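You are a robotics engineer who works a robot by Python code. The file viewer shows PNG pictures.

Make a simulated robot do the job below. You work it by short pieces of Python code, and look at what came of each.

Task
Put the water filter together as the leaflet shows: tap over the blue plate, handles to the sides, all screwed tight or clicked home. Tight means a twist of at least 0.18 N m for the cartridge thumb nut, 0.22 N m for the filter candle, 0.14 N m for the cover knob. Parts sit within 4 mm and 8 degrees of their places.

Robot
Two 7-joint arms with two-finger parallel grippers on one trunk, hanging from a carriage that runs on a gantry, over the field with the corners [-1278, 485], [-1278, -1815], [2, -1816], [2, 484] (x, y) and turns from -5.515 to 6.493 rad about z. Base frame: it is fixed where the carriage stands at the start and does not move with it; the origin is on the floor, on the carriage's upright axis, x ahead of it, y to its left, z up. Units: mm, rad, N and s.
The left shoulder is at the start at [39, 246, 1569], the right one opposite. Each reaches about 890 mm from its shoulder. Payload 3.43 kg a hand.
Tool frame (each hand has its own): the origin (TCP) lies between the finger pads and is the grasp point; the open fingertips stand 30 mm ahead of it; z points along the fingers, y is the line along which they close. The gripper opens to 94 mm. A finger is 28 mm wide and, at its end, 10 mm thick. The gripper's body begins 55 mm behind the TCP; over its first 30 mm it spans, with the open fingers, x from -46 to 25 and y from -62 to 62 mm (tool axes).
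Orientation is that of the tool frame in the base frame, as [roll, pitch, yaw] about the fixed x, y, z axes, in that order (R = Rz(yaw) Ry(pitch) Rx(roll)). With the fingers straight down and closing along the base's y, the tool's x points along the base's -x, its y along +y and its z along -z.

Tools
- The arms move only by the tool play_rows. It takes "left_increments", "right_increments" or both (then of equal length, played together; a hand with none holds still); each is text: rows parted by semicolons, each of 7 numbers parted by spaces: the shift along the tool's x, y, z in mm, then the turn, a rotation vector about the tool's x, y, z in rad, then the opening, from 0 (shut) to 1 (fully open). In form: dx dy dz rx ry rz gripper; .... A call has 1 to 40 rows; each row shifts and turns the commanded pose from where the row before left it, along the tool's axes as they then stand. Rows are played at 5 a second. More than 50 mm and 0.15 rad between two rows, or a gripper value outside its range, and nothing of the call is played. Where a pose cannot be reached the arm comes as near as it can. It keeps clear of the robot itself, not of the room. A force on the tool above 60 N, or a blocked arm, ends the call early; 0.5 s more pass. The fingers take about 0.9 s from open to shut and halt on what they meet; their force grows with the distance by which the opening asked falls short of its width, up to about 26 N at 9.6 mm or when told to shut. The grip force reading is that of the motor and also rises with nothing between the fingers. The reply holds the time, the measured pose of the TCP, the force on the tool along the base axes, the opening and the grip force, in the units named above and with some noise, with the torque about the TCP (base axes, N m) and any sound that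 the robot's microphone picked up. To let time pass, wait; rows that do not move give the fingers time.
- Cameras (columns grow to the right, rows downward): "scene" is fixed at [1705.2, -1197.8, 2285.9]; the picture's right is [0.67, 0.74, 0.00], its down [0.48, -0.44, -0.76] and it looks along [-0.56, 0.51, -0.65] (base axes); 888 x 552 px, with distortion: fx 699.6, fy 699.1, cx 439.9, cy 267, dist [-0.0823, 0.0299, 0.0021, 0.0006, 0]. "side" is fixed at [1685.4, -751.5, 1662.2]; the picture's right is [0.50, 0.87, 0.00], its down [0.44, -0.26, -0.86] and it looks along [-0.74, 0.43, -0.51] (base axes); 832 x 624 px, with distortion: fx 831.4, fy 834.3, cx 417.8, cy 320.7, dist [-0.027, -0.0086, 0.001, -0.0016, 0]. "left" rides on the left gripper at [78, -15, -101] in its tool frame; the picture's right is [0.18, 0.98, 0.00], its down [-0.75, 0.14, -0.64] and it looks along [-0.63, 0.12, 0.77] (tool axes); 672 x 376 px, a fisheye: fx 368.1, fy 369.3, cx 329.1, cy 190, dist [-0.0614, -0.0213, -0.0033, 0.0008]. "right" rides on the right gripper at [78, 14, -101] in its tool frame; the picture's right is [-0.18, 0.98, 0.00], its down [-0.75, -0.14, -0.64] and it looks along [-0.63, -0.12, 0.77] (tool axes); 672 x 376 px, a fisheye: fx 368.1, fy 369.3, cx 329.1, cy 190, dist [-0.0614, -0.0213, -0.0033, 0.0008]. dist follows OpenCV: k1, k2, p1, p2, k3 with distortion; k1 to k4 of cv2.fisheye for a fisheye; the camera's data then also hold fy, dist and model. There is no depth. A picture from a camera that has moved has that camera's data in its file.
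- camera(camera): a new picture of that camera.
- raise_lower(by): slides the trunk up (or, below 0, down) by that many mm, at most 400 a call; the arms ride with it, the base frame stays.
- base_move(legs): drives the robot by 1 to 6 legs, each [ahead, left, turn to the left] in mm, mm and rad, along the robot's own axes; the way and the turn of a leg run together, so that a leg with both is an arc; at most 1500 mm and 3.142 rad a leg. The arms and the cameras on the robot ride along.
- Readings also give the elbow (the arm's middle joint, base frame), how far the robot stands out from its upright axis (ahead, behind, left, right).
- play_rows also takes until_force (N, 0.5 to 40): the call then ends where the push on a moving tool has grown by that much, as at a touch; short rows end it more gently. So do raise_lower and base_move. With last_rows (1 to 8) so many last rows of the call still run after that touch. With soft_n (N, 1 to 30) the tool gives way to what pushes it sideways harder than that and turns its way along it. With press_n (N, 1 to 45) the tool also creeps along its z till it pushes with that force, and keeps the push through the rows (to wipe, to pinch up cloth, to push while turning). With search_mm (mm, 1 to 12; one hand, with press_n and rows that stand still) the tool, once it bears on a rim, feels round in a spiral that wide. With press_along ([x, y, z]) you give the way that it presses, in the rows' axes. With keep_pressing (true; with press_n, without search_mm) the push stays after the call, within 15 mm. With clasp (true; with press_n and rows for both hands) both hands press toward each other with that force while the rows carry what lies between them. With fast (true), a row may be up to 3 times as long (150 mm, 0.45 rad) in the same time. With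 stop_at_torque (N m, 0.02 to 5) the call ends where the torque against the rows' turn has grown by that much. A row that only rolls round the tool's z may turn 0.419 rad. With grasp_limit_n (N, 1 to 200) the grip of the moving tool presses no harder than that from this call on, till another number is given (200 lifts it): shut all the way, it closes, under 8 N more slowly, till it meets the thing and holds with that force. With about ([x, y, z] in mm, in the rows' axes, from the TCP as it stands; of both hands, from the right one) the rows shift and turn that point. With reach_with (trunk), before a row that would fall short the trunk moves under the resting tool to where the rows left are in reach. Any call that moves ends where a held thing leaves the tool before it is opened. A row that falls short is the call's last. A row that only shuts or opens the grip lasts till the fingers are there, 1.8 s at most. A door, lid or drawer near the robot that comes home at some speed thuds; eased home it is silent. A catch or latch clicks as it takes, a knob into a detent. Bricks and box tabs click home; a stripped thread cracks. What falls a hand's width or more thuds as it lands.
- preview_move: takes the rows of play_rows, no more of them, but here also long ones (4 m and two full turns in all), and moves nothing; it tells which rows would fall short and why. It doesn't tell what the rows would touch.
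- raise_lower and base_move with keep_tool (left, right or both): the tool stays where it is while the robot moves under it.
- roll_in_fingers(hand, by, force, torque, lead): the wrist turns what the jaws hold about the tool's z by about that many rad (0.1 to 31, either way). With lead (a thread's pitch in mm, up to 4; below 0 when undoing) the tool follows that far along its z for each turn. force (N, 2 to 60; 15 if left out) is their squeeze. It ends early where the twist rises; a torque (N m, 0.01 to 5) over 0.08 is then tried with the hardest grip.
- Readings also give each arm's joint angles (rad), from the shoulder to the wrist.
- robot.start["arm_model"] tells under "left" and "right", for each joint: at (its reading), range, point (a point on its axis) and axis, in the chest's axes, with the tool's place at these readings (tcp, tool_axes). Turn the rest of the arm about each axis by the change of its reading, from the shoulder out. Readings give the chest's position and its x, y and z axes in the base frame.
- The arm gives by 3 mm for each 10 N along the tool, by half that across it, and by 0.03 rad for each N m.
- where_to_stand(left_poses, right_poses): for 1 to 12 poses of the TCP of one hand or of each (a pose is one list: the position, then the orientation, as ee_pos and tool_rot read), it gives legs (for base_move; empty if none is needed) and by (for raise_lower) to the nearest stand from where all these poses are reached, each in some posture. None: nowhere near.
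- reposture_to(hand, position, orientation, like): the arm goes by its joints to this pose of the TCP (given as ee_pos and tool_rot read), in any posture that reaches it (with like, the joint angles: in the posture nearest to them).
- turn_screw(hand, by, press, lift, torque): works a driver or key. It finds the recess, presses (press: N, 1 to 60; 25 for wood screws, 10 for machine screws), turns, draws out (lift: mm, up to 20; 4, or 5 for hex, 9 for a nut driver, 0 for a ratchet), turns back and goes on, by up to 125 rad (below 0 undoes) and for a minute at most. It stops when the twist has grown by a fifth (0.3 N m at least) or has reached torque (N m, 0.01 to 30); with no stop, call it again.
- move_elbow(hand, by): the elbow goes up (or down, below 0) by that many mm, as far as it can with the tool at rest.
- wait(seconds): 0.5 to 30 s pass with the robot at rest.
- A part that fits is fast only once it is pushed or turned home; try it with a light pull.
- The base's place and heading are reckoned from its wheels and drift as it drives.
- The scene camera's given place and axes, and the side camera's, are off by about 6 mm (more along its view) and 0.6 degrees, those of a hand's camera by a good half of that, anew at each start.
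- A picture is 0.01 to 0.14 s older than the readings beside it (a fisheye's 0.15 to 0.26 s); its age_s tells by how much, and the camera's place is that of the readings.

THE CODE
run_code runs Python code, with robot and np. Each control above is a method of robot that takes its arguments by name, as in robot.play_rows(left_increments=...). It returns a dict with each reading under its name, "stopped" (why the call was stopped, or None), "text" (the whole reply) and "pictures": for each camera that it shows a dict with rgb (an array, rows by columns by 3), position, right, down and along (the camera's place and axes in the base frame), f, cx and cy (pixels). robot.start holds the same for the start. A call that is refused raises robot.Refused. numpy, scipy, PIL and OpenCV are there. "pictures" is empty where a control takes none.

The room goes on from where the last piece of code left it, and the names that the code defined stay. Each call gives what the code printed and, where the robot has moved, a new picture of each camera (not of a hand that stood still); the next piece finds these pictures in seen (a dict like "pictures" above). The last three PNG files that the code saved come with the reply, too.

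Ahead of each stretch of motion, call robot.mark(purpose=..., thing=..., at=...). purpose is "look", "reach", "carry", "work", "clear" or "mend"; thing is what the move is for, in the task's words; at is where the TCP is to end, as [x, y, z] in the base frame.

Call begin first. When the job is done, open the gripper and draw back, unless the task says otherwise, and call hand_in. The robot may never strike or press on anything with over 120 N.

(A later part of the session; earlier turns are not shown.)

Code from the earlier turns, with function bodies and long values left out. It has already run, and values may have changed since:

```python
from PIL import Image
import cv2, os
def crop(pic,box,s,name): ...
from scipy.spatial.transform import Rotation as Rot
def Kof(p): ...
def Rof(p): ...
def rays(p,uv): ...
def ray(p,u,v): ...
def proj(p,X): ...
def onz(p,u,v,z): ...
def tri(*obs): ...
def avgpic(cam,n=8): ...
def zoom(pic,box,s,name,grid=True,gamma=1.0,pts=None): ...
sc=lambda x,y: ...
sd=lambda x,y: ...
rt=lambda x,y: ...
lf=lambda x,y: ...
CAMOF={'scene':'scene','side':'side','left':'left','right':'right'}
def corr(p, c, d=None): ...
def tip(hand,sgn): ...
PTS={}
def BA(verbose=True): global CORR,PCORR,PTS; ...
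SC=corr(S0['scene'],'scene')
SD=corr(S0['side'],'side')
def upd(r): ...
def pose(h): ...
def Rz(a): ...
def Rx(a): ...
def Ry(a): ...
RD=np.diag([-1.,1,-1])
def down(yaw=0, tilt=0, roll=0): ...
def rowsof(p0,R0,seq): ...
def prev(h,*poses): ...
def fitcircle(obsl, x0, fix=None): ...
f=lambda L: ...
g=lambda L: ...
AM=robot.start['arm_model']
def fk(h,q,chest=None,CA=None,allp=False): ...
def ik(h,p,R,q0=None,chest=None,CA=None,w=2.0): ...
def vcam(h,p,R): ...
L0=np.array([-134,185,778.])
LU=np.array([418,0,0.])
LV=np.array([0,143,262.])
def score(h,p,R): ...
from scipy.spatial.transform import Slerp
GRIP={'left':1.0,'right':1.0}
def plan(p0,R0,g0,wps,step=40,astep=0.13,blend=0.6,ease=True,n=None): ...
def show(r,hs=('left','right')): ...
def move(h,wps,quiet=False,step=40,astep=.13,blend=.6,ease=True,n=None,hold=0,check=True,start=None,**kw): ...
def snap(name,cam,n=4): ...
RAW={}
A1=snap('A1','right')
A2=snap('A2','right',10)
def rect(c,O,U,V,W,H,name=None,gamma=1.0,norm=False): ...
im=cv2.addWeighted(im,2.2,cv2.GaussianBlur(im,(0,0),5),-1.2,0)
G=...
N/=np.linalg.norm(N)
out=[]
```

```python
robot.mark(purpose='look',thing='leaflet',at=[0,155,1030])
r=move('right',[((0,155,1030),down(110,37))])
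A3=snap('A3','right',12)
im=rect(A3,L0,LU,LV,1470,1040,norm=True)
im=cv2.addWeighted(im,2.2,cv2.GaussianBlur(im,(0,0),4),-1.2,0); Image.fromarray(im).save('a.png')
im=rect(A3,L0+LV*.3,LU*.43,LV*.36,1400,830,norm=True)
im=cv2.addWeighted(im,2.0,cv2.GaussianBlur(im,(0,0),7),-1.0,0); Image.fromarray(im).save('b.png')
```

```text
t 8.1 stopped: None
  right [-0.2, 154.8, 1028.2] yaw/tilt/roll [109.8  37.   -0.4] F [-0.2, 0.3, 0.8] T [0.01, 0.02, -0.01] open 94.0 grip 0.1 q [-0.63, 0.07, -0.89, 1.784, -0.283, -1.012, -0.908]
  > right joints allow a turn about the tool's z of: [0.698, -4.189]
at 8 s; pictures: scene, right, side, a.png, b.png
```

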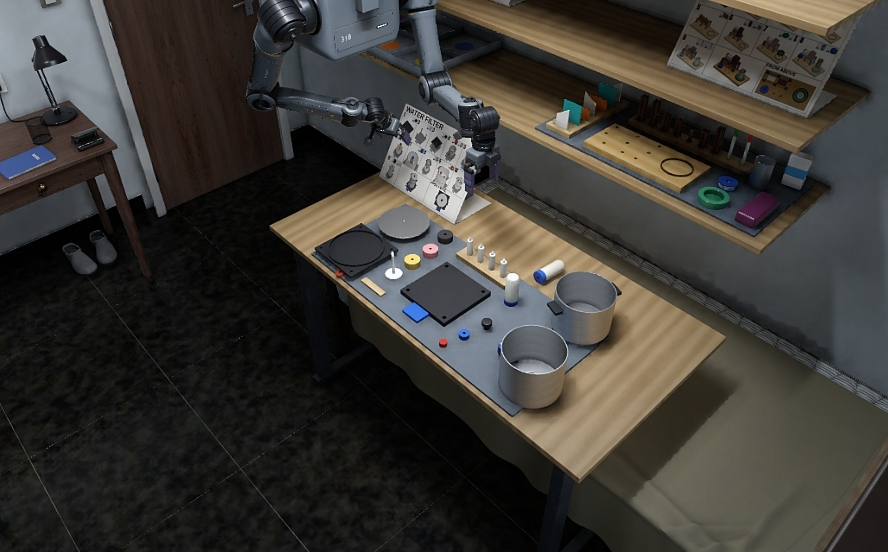

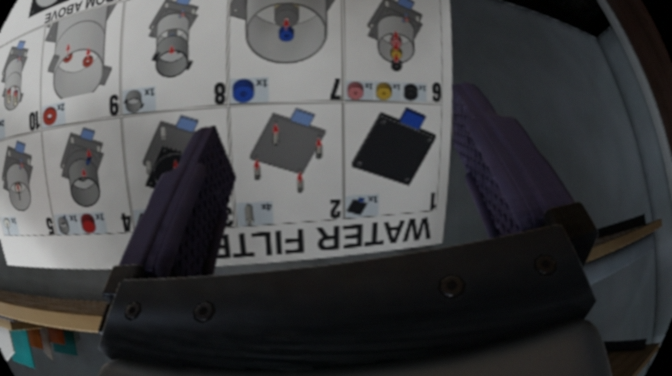

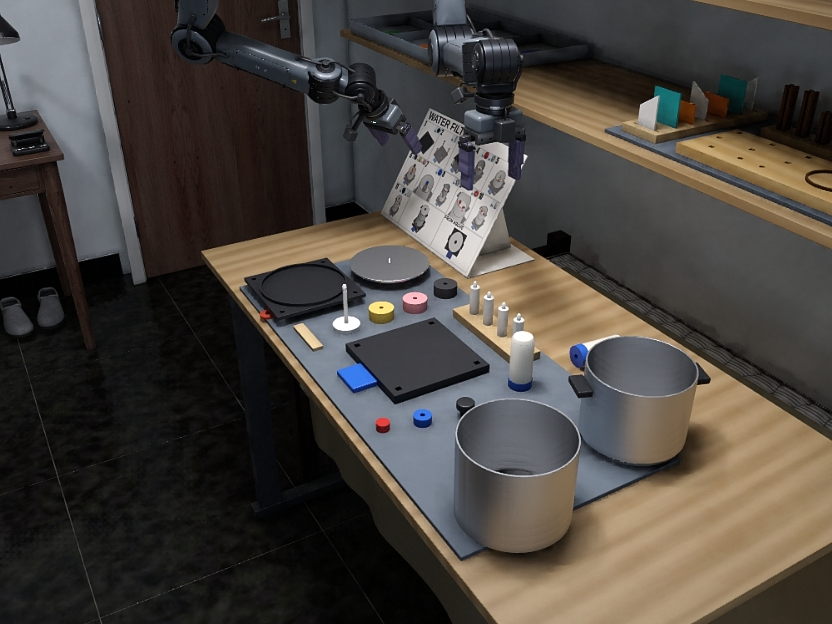

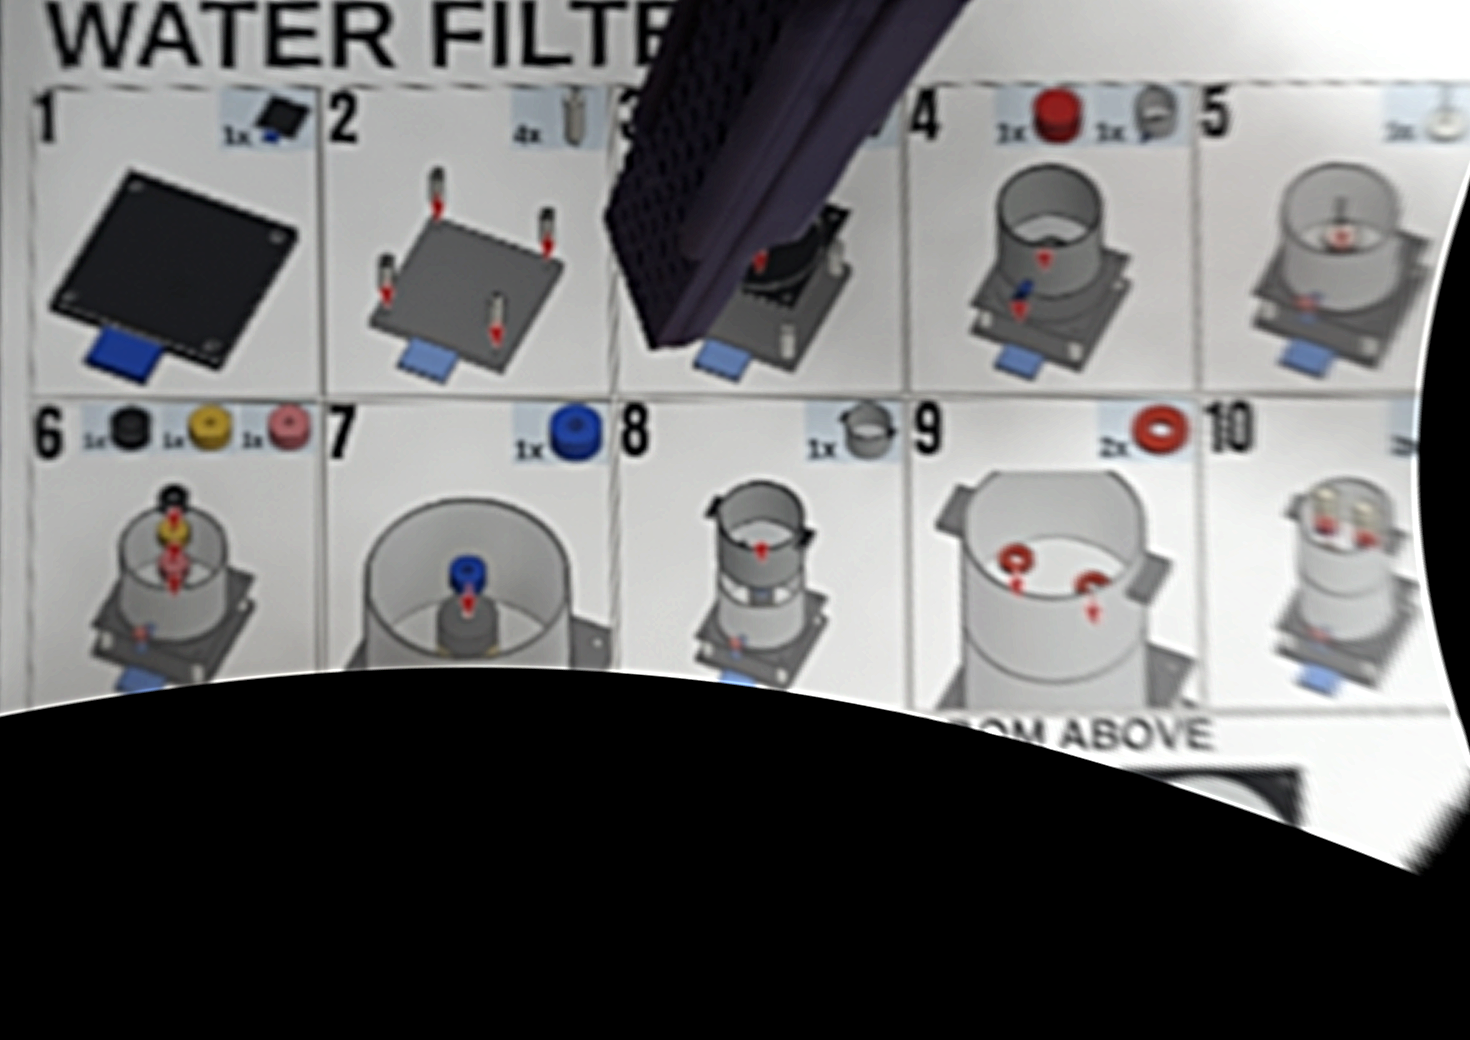

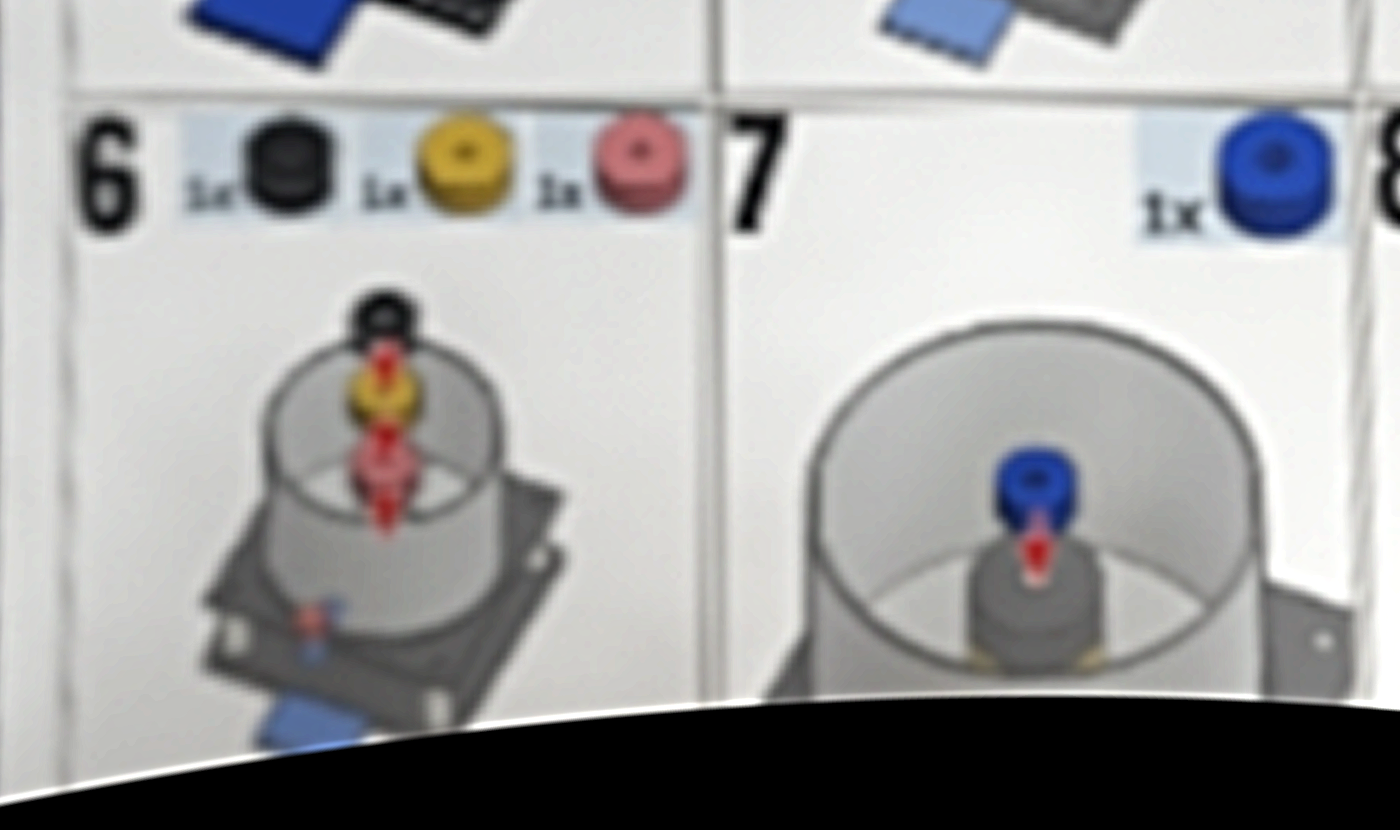

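```python
zoom(seen['scene'],(230,0,600,200),3.8,'a.png',gamma=.7)
zoom(seen['side'],(320,0,832,280),2.8,'b.png',gamma=.7)
print(tri((SC,535,127),(SD,605,129)))
print(tri((SC,583,141),(SD,676,142)))
for z in(950,1000,1050): print(onz(SC,760,251,z),onz(SD,341,33,z),onz(SD,830,240,z))
```

```text
(array([ 400.1,  444.9, 1114.9]), array([0.2, 0.2]))
(array([ 592.4,  453.7, 1141.8]), array([0.2, 0.2]))
[1177.9  621.4  950. ] [-1468.1   703.4   950. ] [787.8 730.4 950. ]
[1197.7  553.4 1000. ] [-1246.8   601.3  1000. ] [ 851.   626.4 1000. ]
[1217.4  485.4 1050. ] [-1025.5   499.3  1050. ] [ 914.2  522.5 1050. ]
at 8 s; pictures: a.png, b.png
```

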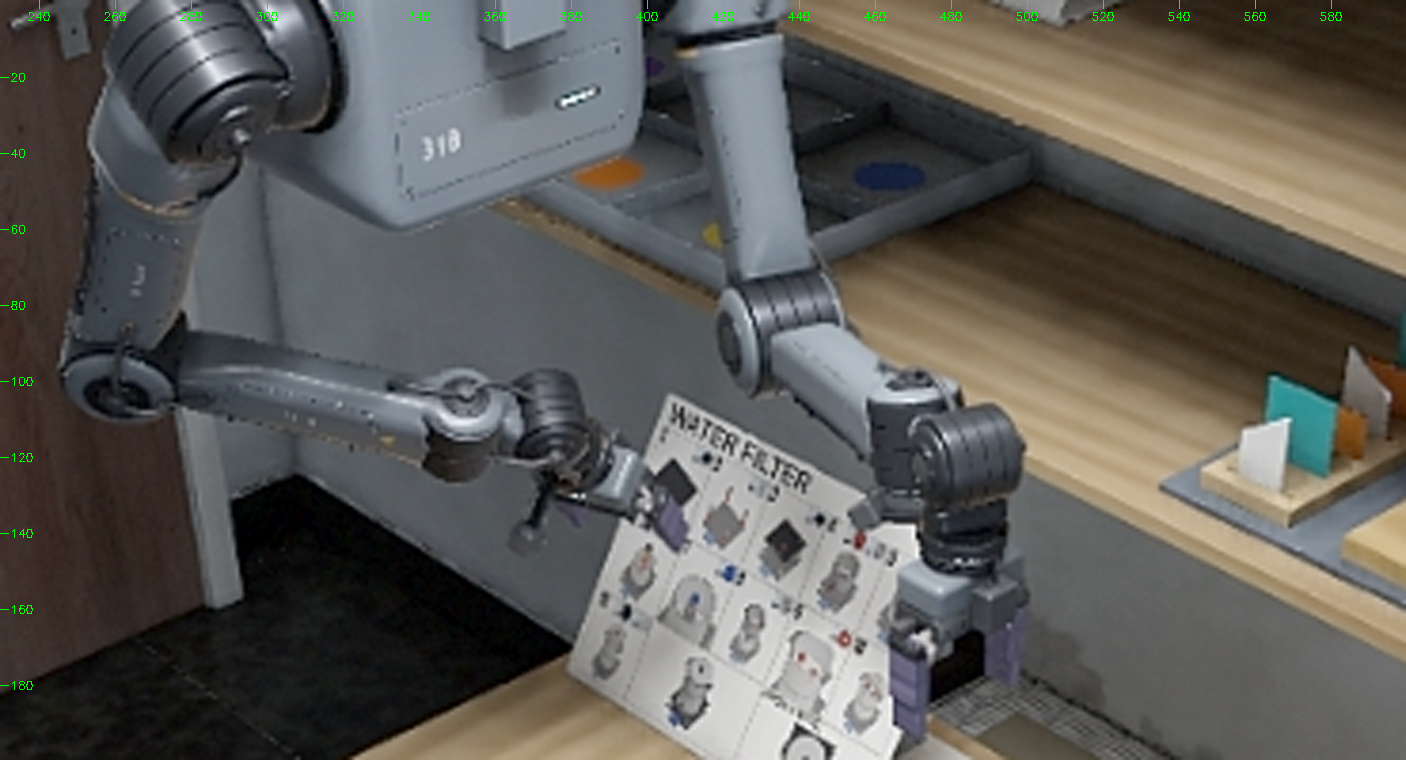

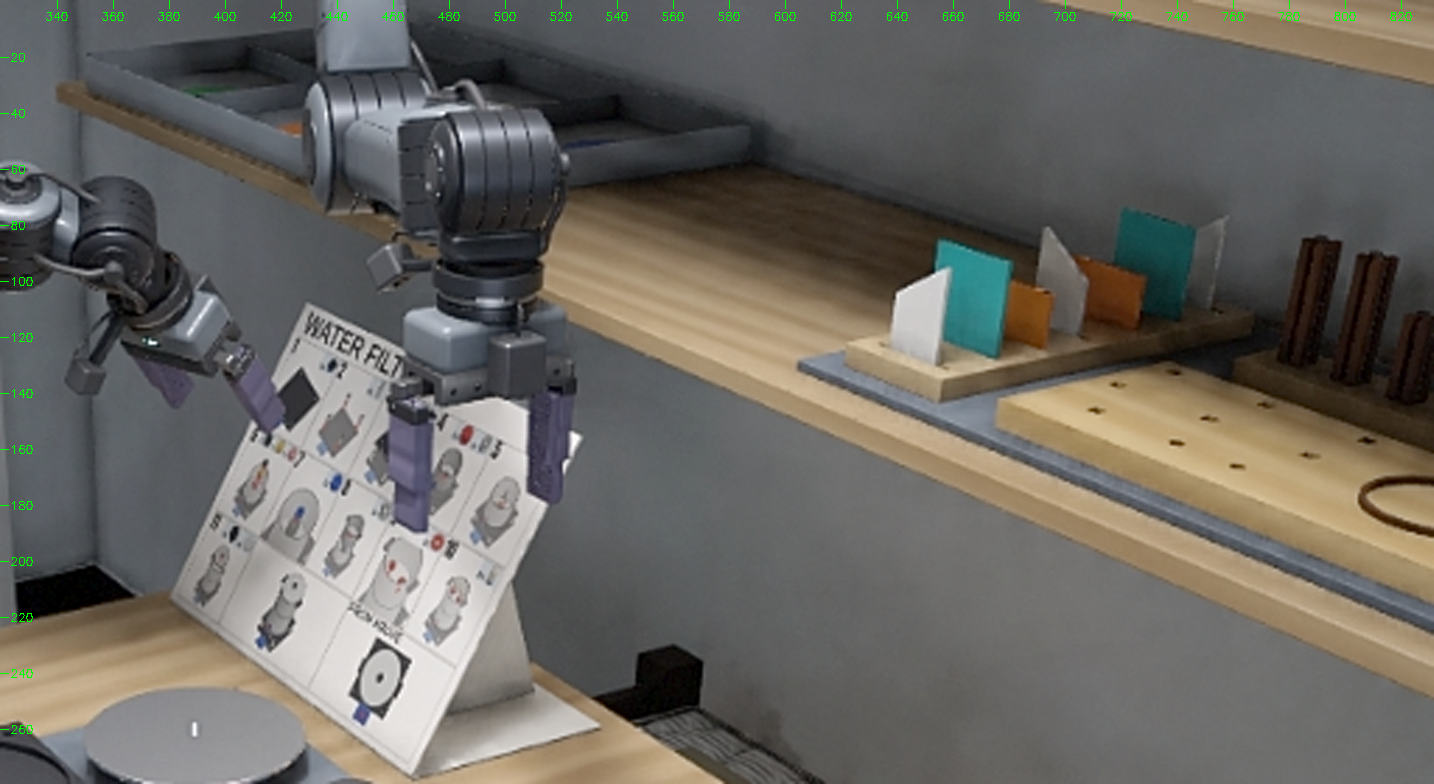

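```python
def CAh(h): return Rz(h)
def tryik(h,p,R,chest,hd,q0=None,n=1):
    best=None
    rg=np.array(AM[h]['range']); rs=np.random.RandomState(0)
    for i in range(n):
        s=q0 if (i==0 and q0 is not None) else (np.array(AM[h]['at']) if i<=1 else rs.uniform(rg[:,0],rg[:,1])*.6)
        q,e=ik(h,np.array(p,float),R,s,np.array(chest,float),Rz(hd))
        pts=fk(h,q,np.array(chest,float),Rz(hd),True)[2]
        print('  ',np.round(q,2).tolist(),'err %.1f'%e,'elbow',pts[3],'wrist',pts[5])
    return q
HA=down(0,0,90); HB=HA@Rz(180)
for nm,R in (('HA',HA),('HB',HB)):
    for p in ((190,-255,807),(543,-180,880)):
        print(nm,p); tryik('right',p,R,(0,-200,1330),0,n=3)
for p in ((468,80,855),(616,80,855),(626,-182,855),(461,-182,855)):
    print(p); tryik('left',p,down(),(0,-200,1330),0)
print(onz(SC,335,60,1430),onz(SC,335,60,1400),onz(SC,397,40,1430))
```

```text
HA (190, -255, 807)
   [-0.55, -0.4, -0.22, 2.02, 1.47, -2.01, -1.54] err 215.0 elbow [ -95.1 -307.4 1050.3] wrist [ 193.3 -358.9  973. ]
   [-0.55, -0.4, -0.22, 2.02, 1.47, -2.01, -1.54] err 215.0 elbow [ -95.1 -307.4 1050.3] wrist [ 193.3 -358.9  973. ]
   [0.17, -0.04, -1.16, 0.04, 1.47, 2.01, -3.0] err 79.3 elbow [ 110.6 -404.1  999.8] wrist [ 224.4 -440.3  721.4]
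HA (543, -180, 880)
   [0.92, -0.25, 1.55, 0.26, 0.83, -1.6, -1.47] err 0.0 elbow [ 308.7 -393.9 1127.9] wrist [ 543. -370.  880.]
   [0.92, -0.25, 1.55, 0.26, 0.83, -1.6, -1.47] err 0.0 elbow [ 308.7 -393.9 1127.9] wrist [ 543. -370.  880.]
   [0.77, -0.01, -1.83, 0.17, 0.96, 1.25, -3.0] err 5.5 elbow [ 270.4 -414.  1081.7] wrist [ 538.7 -370.4  884.7]
HB (190, -255, 807)
   [-0.04, 0.71, -0.98, 1.51, -0.62, 0.76, -1.66] err 0.0 elbow [  46.1 -646.8 1055.2] wrist [ 190. -445.  807.]
   [-0.04, 0.71, -0.98, 1.51, -0.62, 0.76, -1.66] err 0.0 elbow [  46.1 -646.8 1055.2] wrist [ 190. -445.  807.]
   [0.04, 0.75, -1.14, 1.53, -0.45, 0.79, -1.56] err 0.0 elbow [  63.6 -657.1 1064. ] wrist [ 190. -445.  807.]
HB (543, -180, 880)
   [0.84, 0.24, -1.51, 0.69, -0.13, 1.12, -0.84] err 0.0 elbow [ 290.6 -498.  1105.8] wrist [ 543. -370.  880.]
   [0.84, 0.24, -1.51, 0.69, -0.13, 1.12, -0.84] err 0.0 elbow [ 290.6 -498.  1105.8] wrist [ 543. -370.  880.]
   [0.83, 0.24, -1.46, 0.68, -0.24, 1.12, -0.93] err 0.0 elbow [ 291.1 -495.5 1105.7] wrist [ 543. -370.  880.]
(468, 80, 855)
   [0.11, 0.03, 0.05, 1.67, 0.09, -1.79, -0.14] err 0.0 elbow [109.7  56.3 997.1] wrist [ 468.   80. 1045.]
(616, 80, 855)
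   [0.6, 0.05, 0.07, 1.0, -0.19, -1.6, 0.11] err 0.0 elbow [ 255.7   63.8 1067.5] wrist [ 616.   80. 1045.]
(626, -182, 855)
   [0.87, -0.24, -0.28, 0.5, -0.31, -1.38, 0.67] err 0.0 elbow [ 308.7  -42.9 1141.3] wrist [ 626. -182. 1045.]
(461, -182, 855)
   [0.25, -0.11, -0.55, 1.48, 0.23, -1.75, 0.33] err 0.0 elbow [ 147.8   -5.7 1011.5] wrist [ 461. -182. 1045.]
[ 101.3 -126.3 1430. ] [  45.   -88.8 1400. ] [ 113.5   97.1 1430. ]
at 8 s; pictures: none, as the robot has not moved
```

```python
def move2(wl,wr,step=40,astep=.13,blend=.6,hold=0,check=True,**kw):
    pl,Rl=pose('left');pr_,Rr=pose('right')
    a=plan(pl,Rl,GRIP['left'],wl,step,astep,blend);b=plan(pr_,Rr,GRIP['right'],wr,step,astep,blend)
    n=max(len(a),len(b))
    a=plan(pl,Rl,GRIP['left'],wl,step,astep,blend,n=n);b=plan(pr_,Rr,GRIP['right'],wr,step,astep,blend,n=n)
    a+=[a[-1]]*hold;b+=[b[-1]]*hold
    rows=dict(left_increments=rowsof(pl,Rl,a),right_increments=rowsof(pr_,Rr,b))
    if check:
        pv=robot.preview_move(**rows)
        if 'every row is in reach' not in pv['text']:
            print('NOT PLAYED:',pv['text']); raise RuntimeError('unreachable')
    r=upd(robot.play_rows(**rows,**kw)); GRIP['left']=a[-1][2];GRIP['right']=b[-1][2]
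    show(r); return r
robot.mark(purpose='reach',thing='first leg',at=[468,80,925])
r=move2([((468,80,1165),down(),0.55)],[((190,-200,1070),HB,0.45)])
```

```text
t 12.1 stopped: None
  left [466.1, 80.4, 1164.1] yaw/tilt/roll [-0.  -0.  -0.1] F [0.3, 0.7, 0.2] T [-0.02, 0.02, -0.02] open 52.2 grip 0.1 q [0.229, -0.087, -0.361, 1.712, 0.007, -1.955, 0.365]
  right [190.6, -197.8, 1071.3] yaw/tilt/roll [-179.9    0.1  -90.2] F [-0.4, 0.4, 0.4] T [0.03, 0.0, -0.05] open 42.8 grip 0.2 q [-0.162, 0.892, -0.686, 1.466, -1.002, 0.955, -1.876]
  > left joints allow a turn about the tool's z of: [0.0, -2.967]
  > right joints allow a turn about the tool's z of: [5.061, -2.269]
at 12 s; pictures: scene, right, left, side
```

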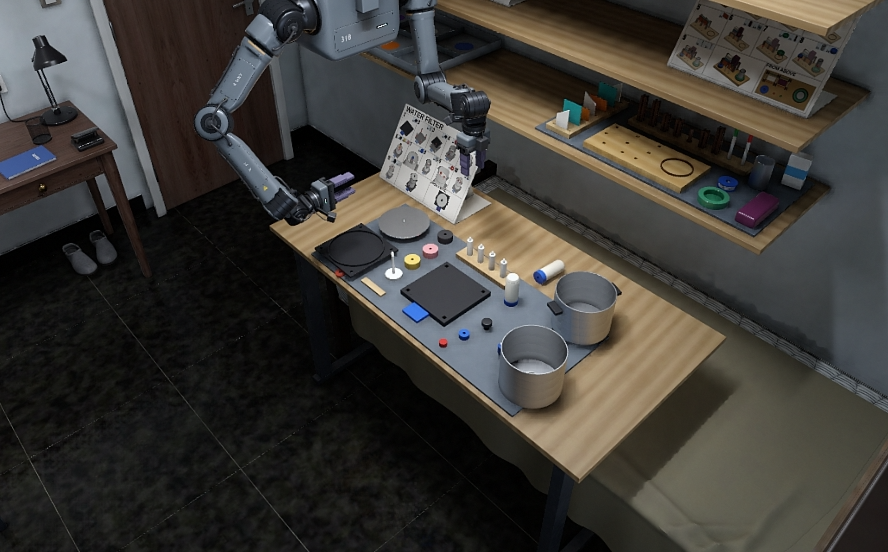

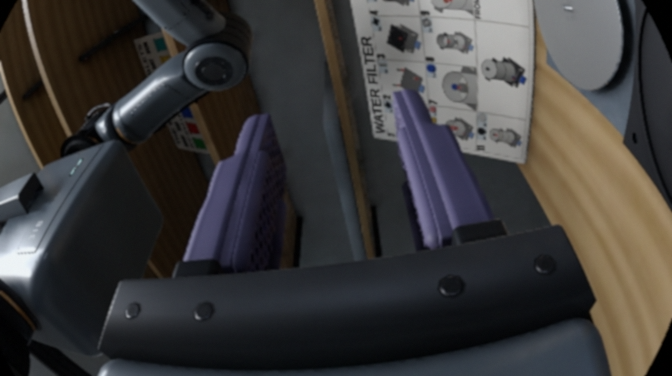

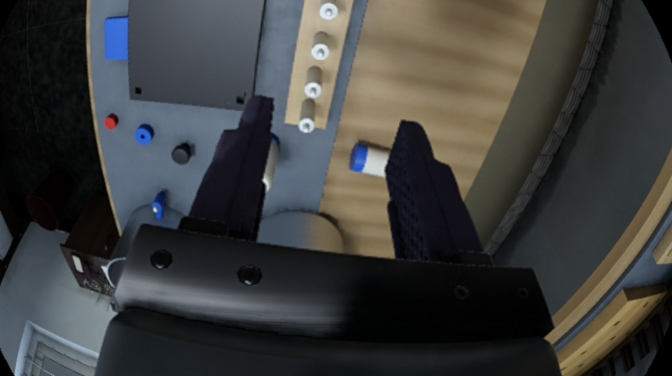

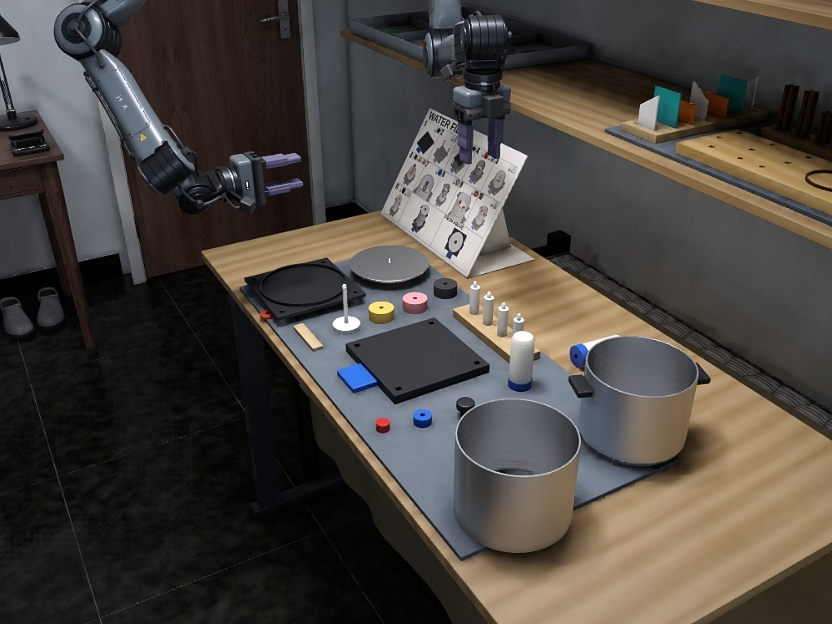

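```python
B0=snap('B0','left'); B0side=snap('B0side','side'); B0scene=snap('B0scene','scene'); B0r=snap('B0r','right')
r=upd(robot.base_move(legs=[[0,-230,0]],keep_tool='left')); show(r); print(r['robot x, y, heading'],r['chest position'],r['left_elbow'])
r=upd(robot.raise_lower(by=-235)); show(r); print(r['robot x, y, heading'],r['chest position'],r['left_elbow'])
B1=snap('B1','left'); B1r=snap('B1r','right')
zoom(B1,(150,0,500,260),3.6,'a.png',gamma=.8,pts=proj(B1,[PTS[k] for k in ('leg1','leg2','leg3','leg4','hBL','hBR','candle')]))
zoom(B1r,(150,0,600,280),3,'b.png',gamma=.6)
```

```text
t 12.6 stopped: None
  left [466.9, 80.7, 1163.5] yaw/tilt/roll [-0.  -0.  -0.1] F [0.3, 0.0, -0.3] T [0.03, 0.0, 0.03] open 52.2 grip 0.0 q [0.229, -0.087, -0.36, 1.71, 0.007, -1.955, 0.363]
  right [190.6, -197.8, 1071.2] yaw/tilt/roll [-179.9    0.1  -90.2] F [-0.6, 0.5, -0.2] T [-0.01, 0.0, 0.04] open 42.8 grip 0.0 q [-0.162, 0.892, -0.686, 1.466, -1.002, 0.953, -1.876]
  > cut short: leg 1
[-1.4, -3.2, 0.0] [-1.8, -0.3, 1568.7] [143.4, 206.5, 1247.6]
t 16.0 stopped: the force on the tool passed its limit at 68 N (the readings are from after the stop); the commanded pose is now the measured one
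  left [467.9, 80.2, 942.3] yaw/tilt/roll [-0.  -0.  -0.1] F [-0.1, -0.1, 0.8] T [0.0, 0.04, 0.0] open 52.2 grip 0.0 q [0.227, -0.086, -0.36, 1.703, 0.007, -1.946, 0.363]
  right [192.3, -197.5, 859.2] yaw/tilt/roll [179.6   0.3 -88. ] F [-2.2, -2.7, 6.9] T [-0.58, 0.11, -0.17] open 42.8 grip 0.1 q [-0.227, 0.913, -0.611, 1.543, -0.965, 0.895, -1.808]
  > stops so far: 1, the hardest at 68 N
  > stopped: the force on the tool passed its limit at 68 N (the readings are from after the stop); the commanded pose is now the measured one
[-1.3, -3.2, 0.0] [-1.3, -1.0, 1348.7] [143.2, 206.6, 1028.0]
at 16 s; hardest force stop 68 N; pictures: scene, right, left, side, a.png, b.png
```

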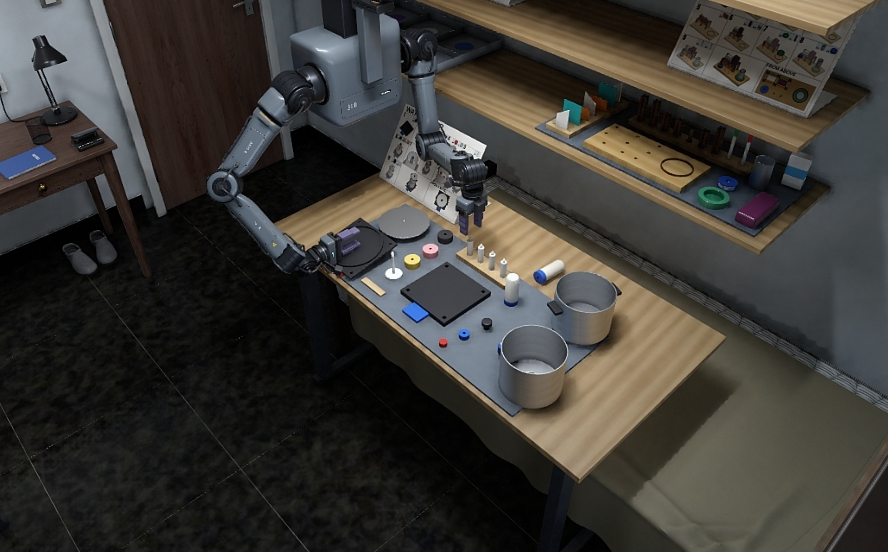

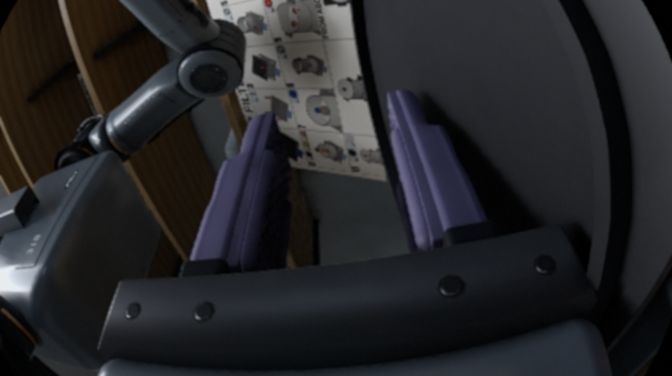

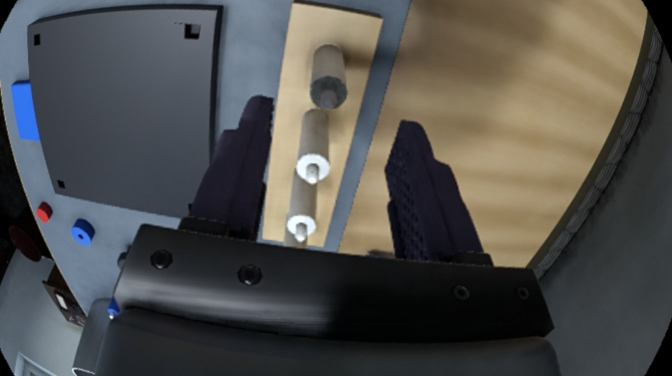

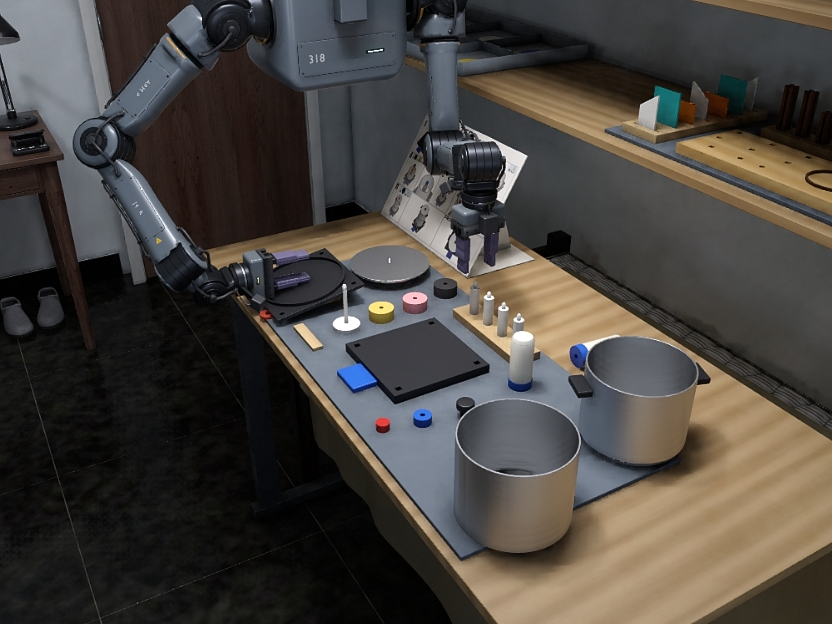

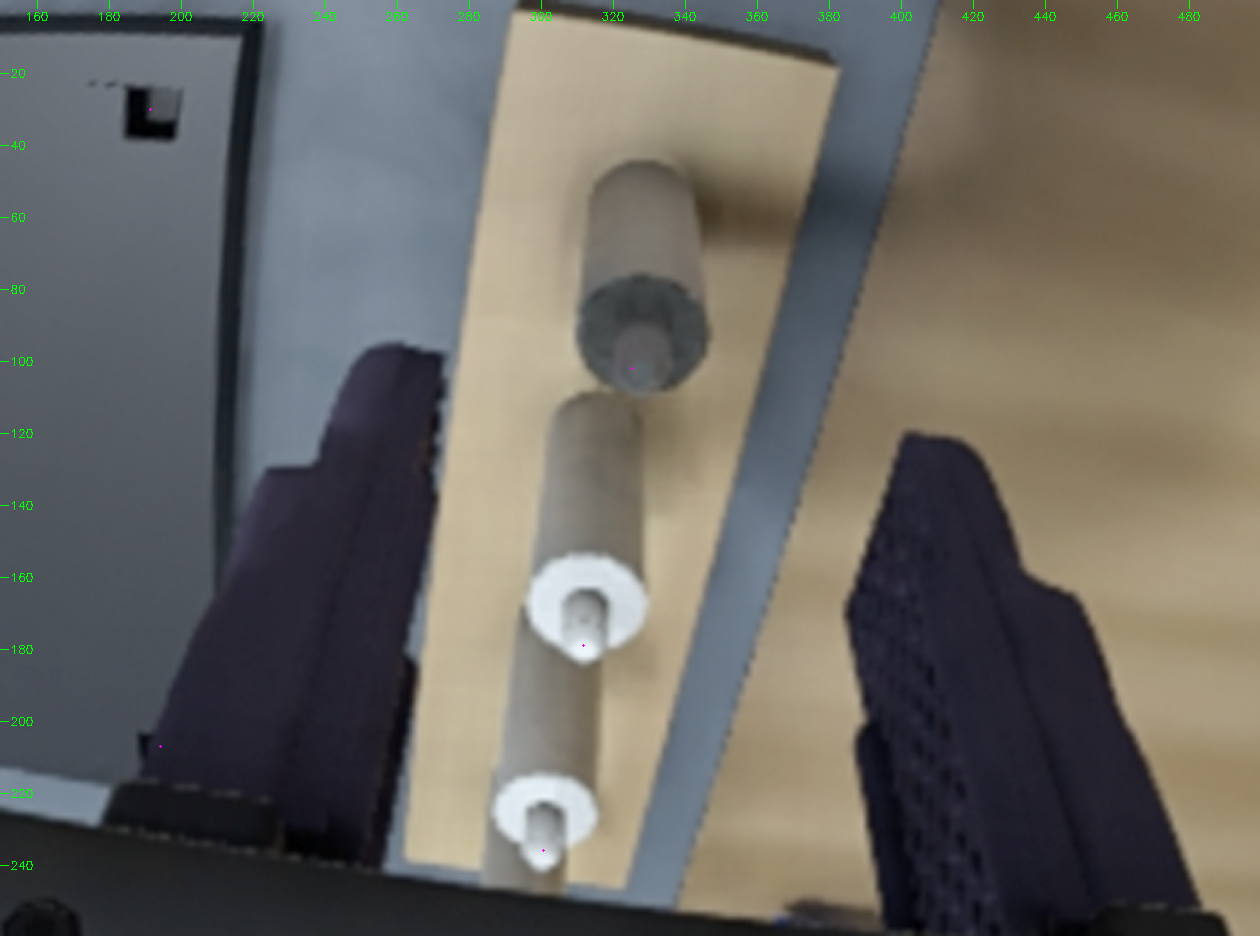

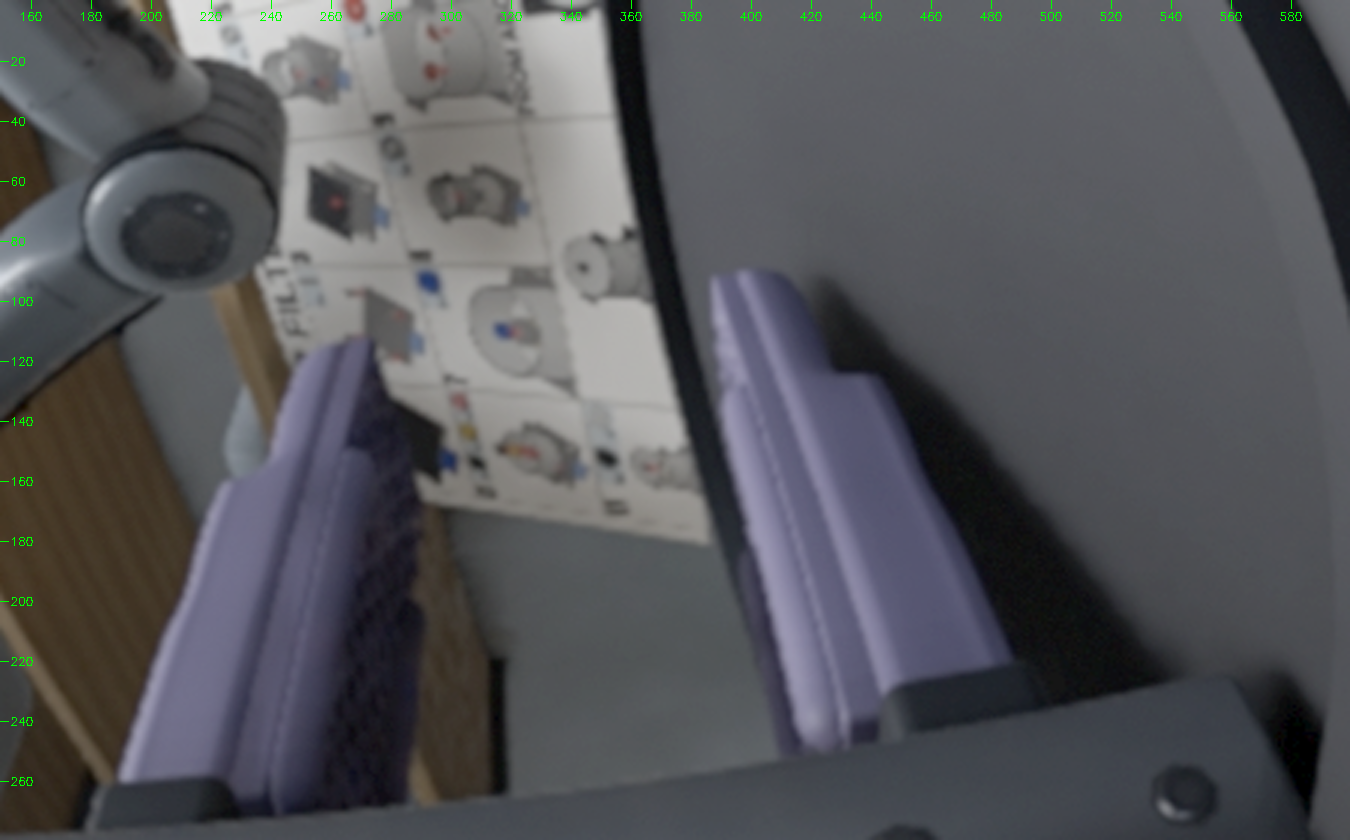

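```python
robot.mark(purpose='mend',thing='stand top',at=[192,-198,900])
p,R=pose('right')
r=move('right',[(p+[0,0,22],R)],step=2.5)
r=move('right',[((191,-215,930),HB)],step=20)
C0side=snap('C0side','side'); C0scene=snap('C0scene','scene')
zoom(C0side,(232,235,440,350),6.5,'a.png',gamma=.5)
zoom(C0scene,(305,200,440,300),10,'b.png',gamma=.5)
```

```text
t 18.5 stopped: None
  right [193.0, -197.9, 882.2] yaw/tilt/roll [-179.9    0.1  -89.2] F [0.0, -0.4, 0.1] T [0.01, -0.01, 0.0] open 42.9 grip 0.0 q [-0.265, 0.941, -0.565, 1.616, -0.955, 0.902, -1.772]
  > right joints allow a turn about the tool's z of: [4.887, -2.269]
  > stops so far: 1, the hardest at 68 N
t 19.8 stopped: None
  right [189.3, -213.6, 930.4] yaw/tilt/roll [-179.9    0.2  -89.8] F [-0.2, 0.0, -0.7] T [0.02, 0.02, 0.0] open 42.9 grip 0.1 q [-0.426, 1.042, -0.398, 1.789, -0.892, 0.925, -1.656]
  > right joints allow a turn about the tool's z of: [4.887, -1.571]
  > stops so far: 1, the hardest at 68 N
at 20 s; pictures: scene, right, side, a.png, b.png
```

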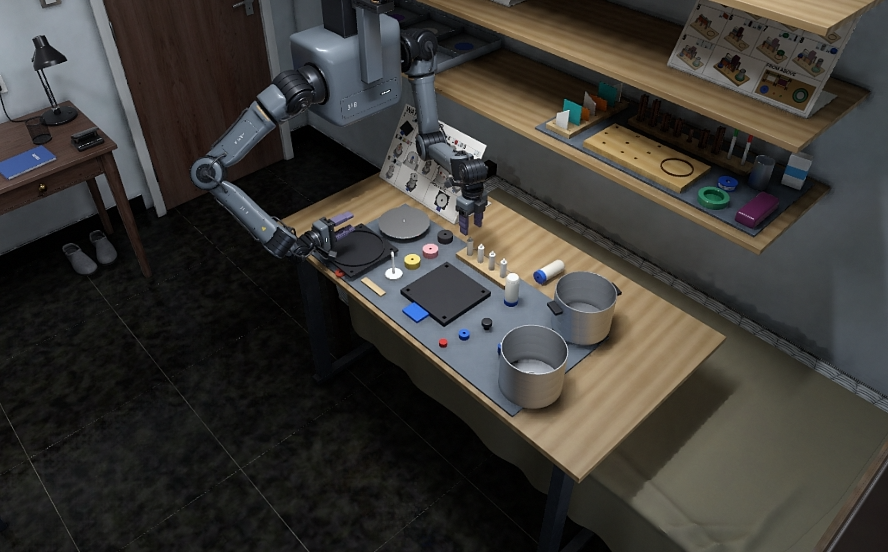

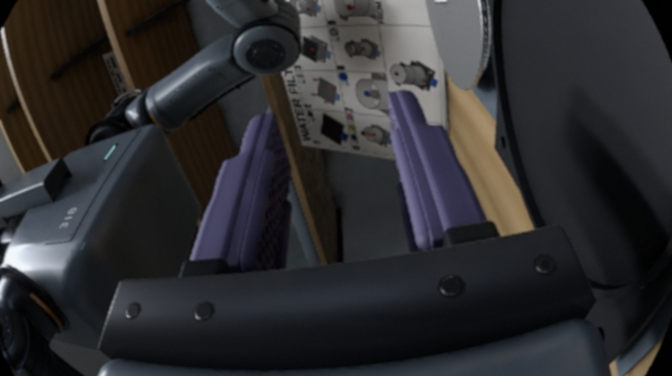

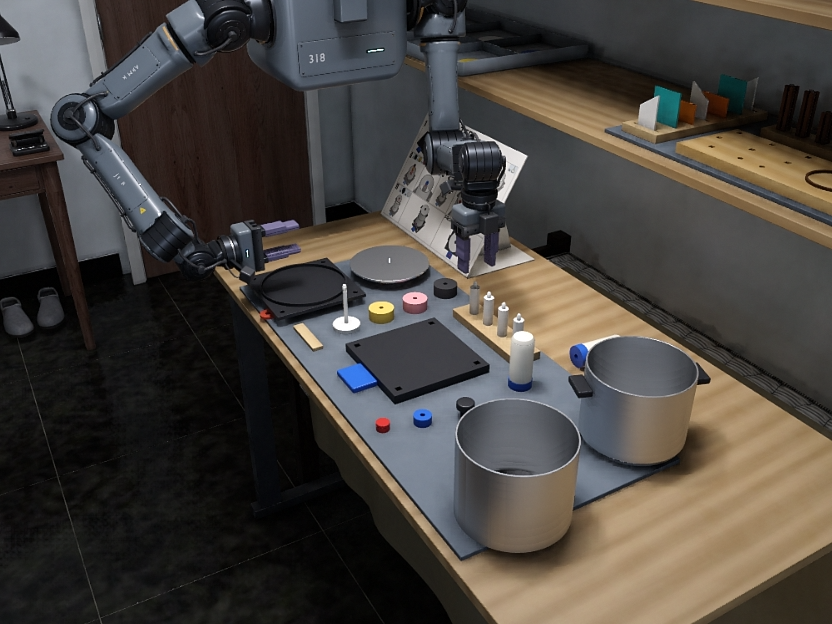

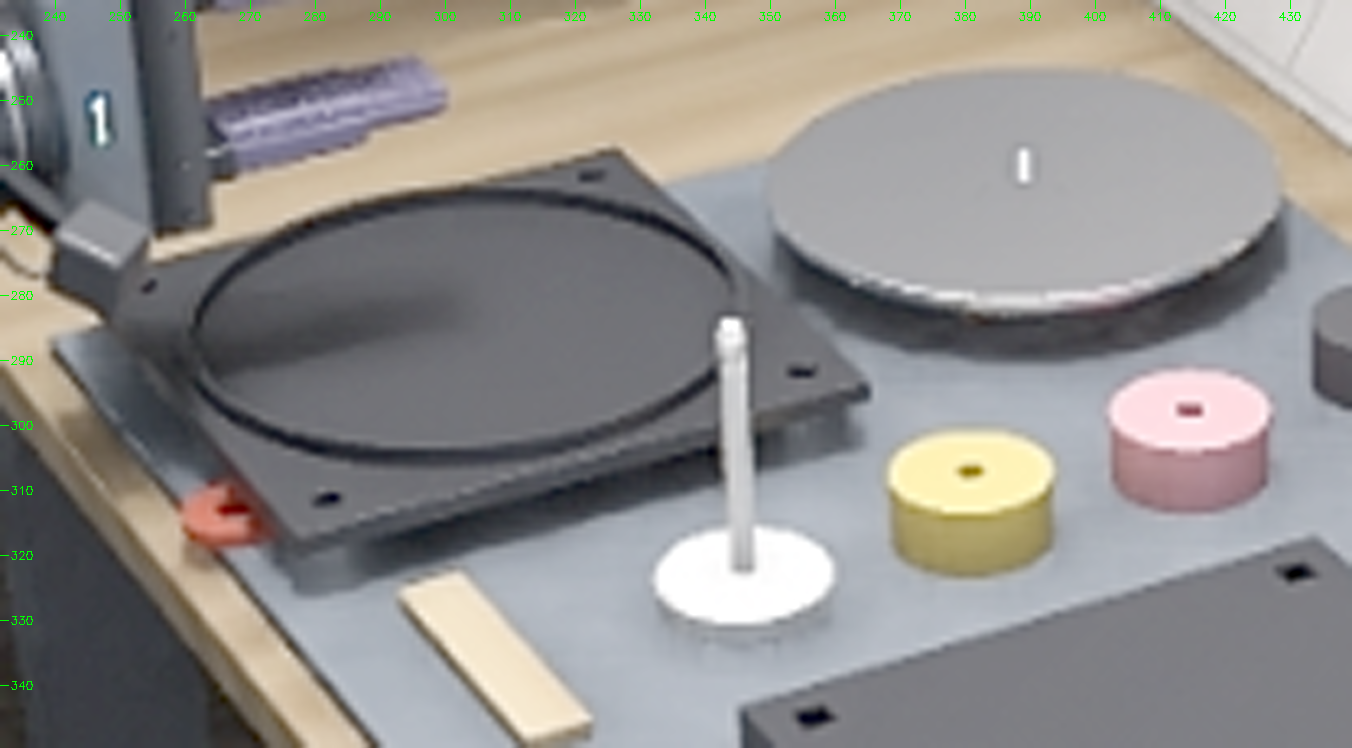

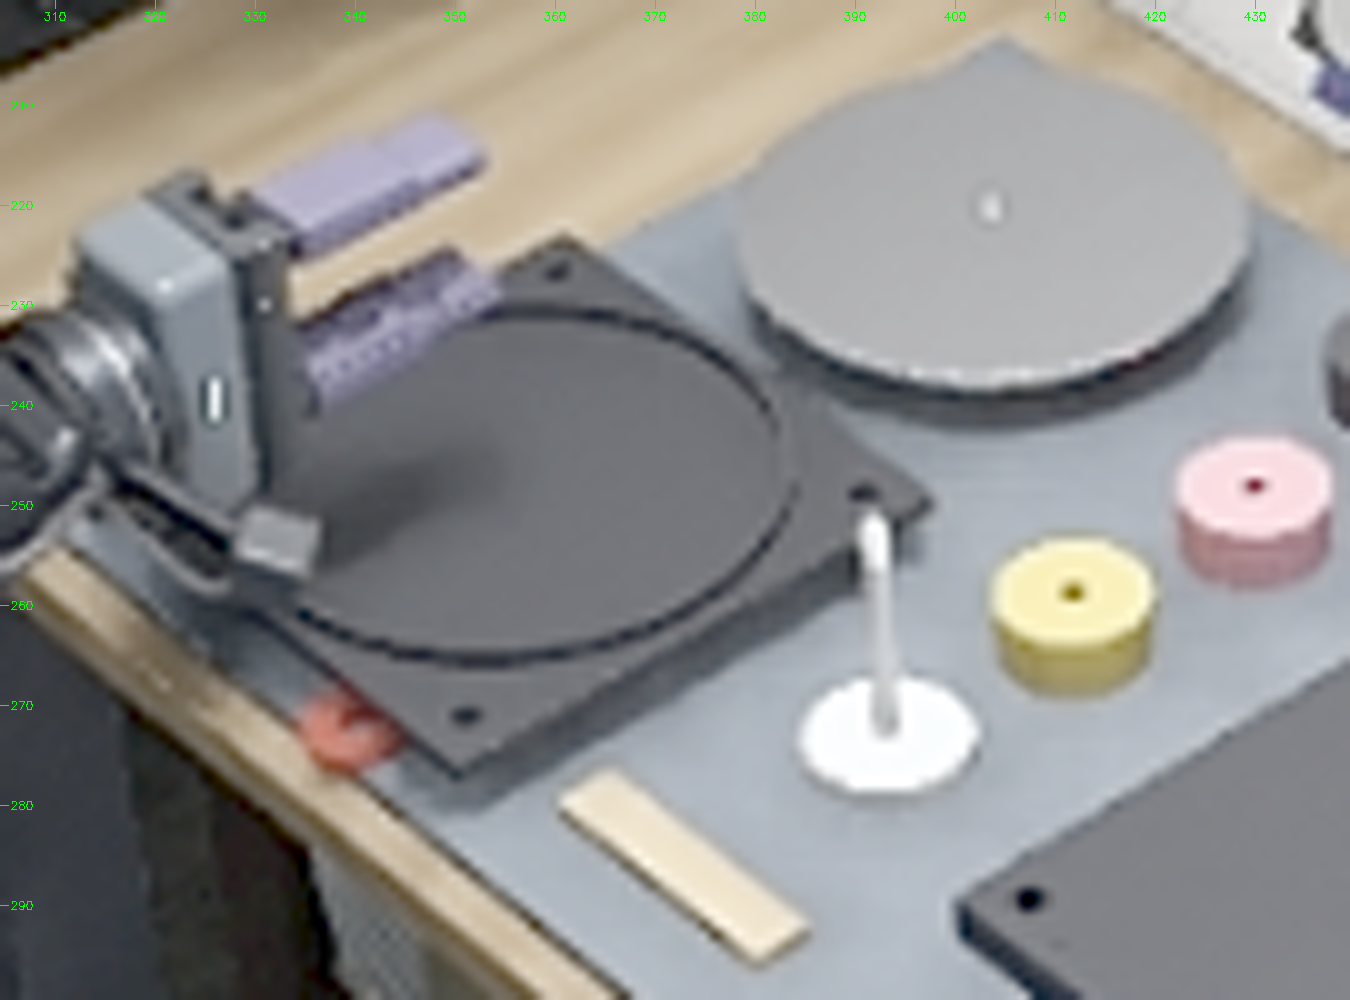

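```python
B1=snap('B1','left',6)
robot.mark(purpose='reach',thing='first leg',at=[468,80,942])
r=upd(robot.base_move(legs=[[-6,-225,0]],keep_tool='left')); show(r); print(r['robot x, y, heading'],r['chest position'],r['left_elbow'])
```

```text
t 20.3 stopped: None
  left [467.4, 82.0, 941.4] yaw/tilt/roll [-0.  -0.  -0.1] F [0.9, -0.8, 0.2] T [-0.01, 0.03, 0.03] open 52.2 grip 0.1 q [0.227, -0.086, -0.36, 1.703, 0.007, -1.944, 0.363]
  right [189.4, -213.4, 930.2] yaw/tilt/roll [-179.9    0.2  -89.9] F [1.2, 0.1, -0.3] T [0.02, 0.04, 0.01] open 42.9 grip 0.0 q [-0.424, 1.042, -0.4, 1.787, -0.894, 0.927, -1.656]
  > stops so far: 1, the hardest at 68 N
  > cut short: leg 1
[-1.4, -3.2, 0.0] [-1.4, -0.5, 1349.2] [143.2, 206.6, 1028.0]
at 20 s; pictures: scene, side
```

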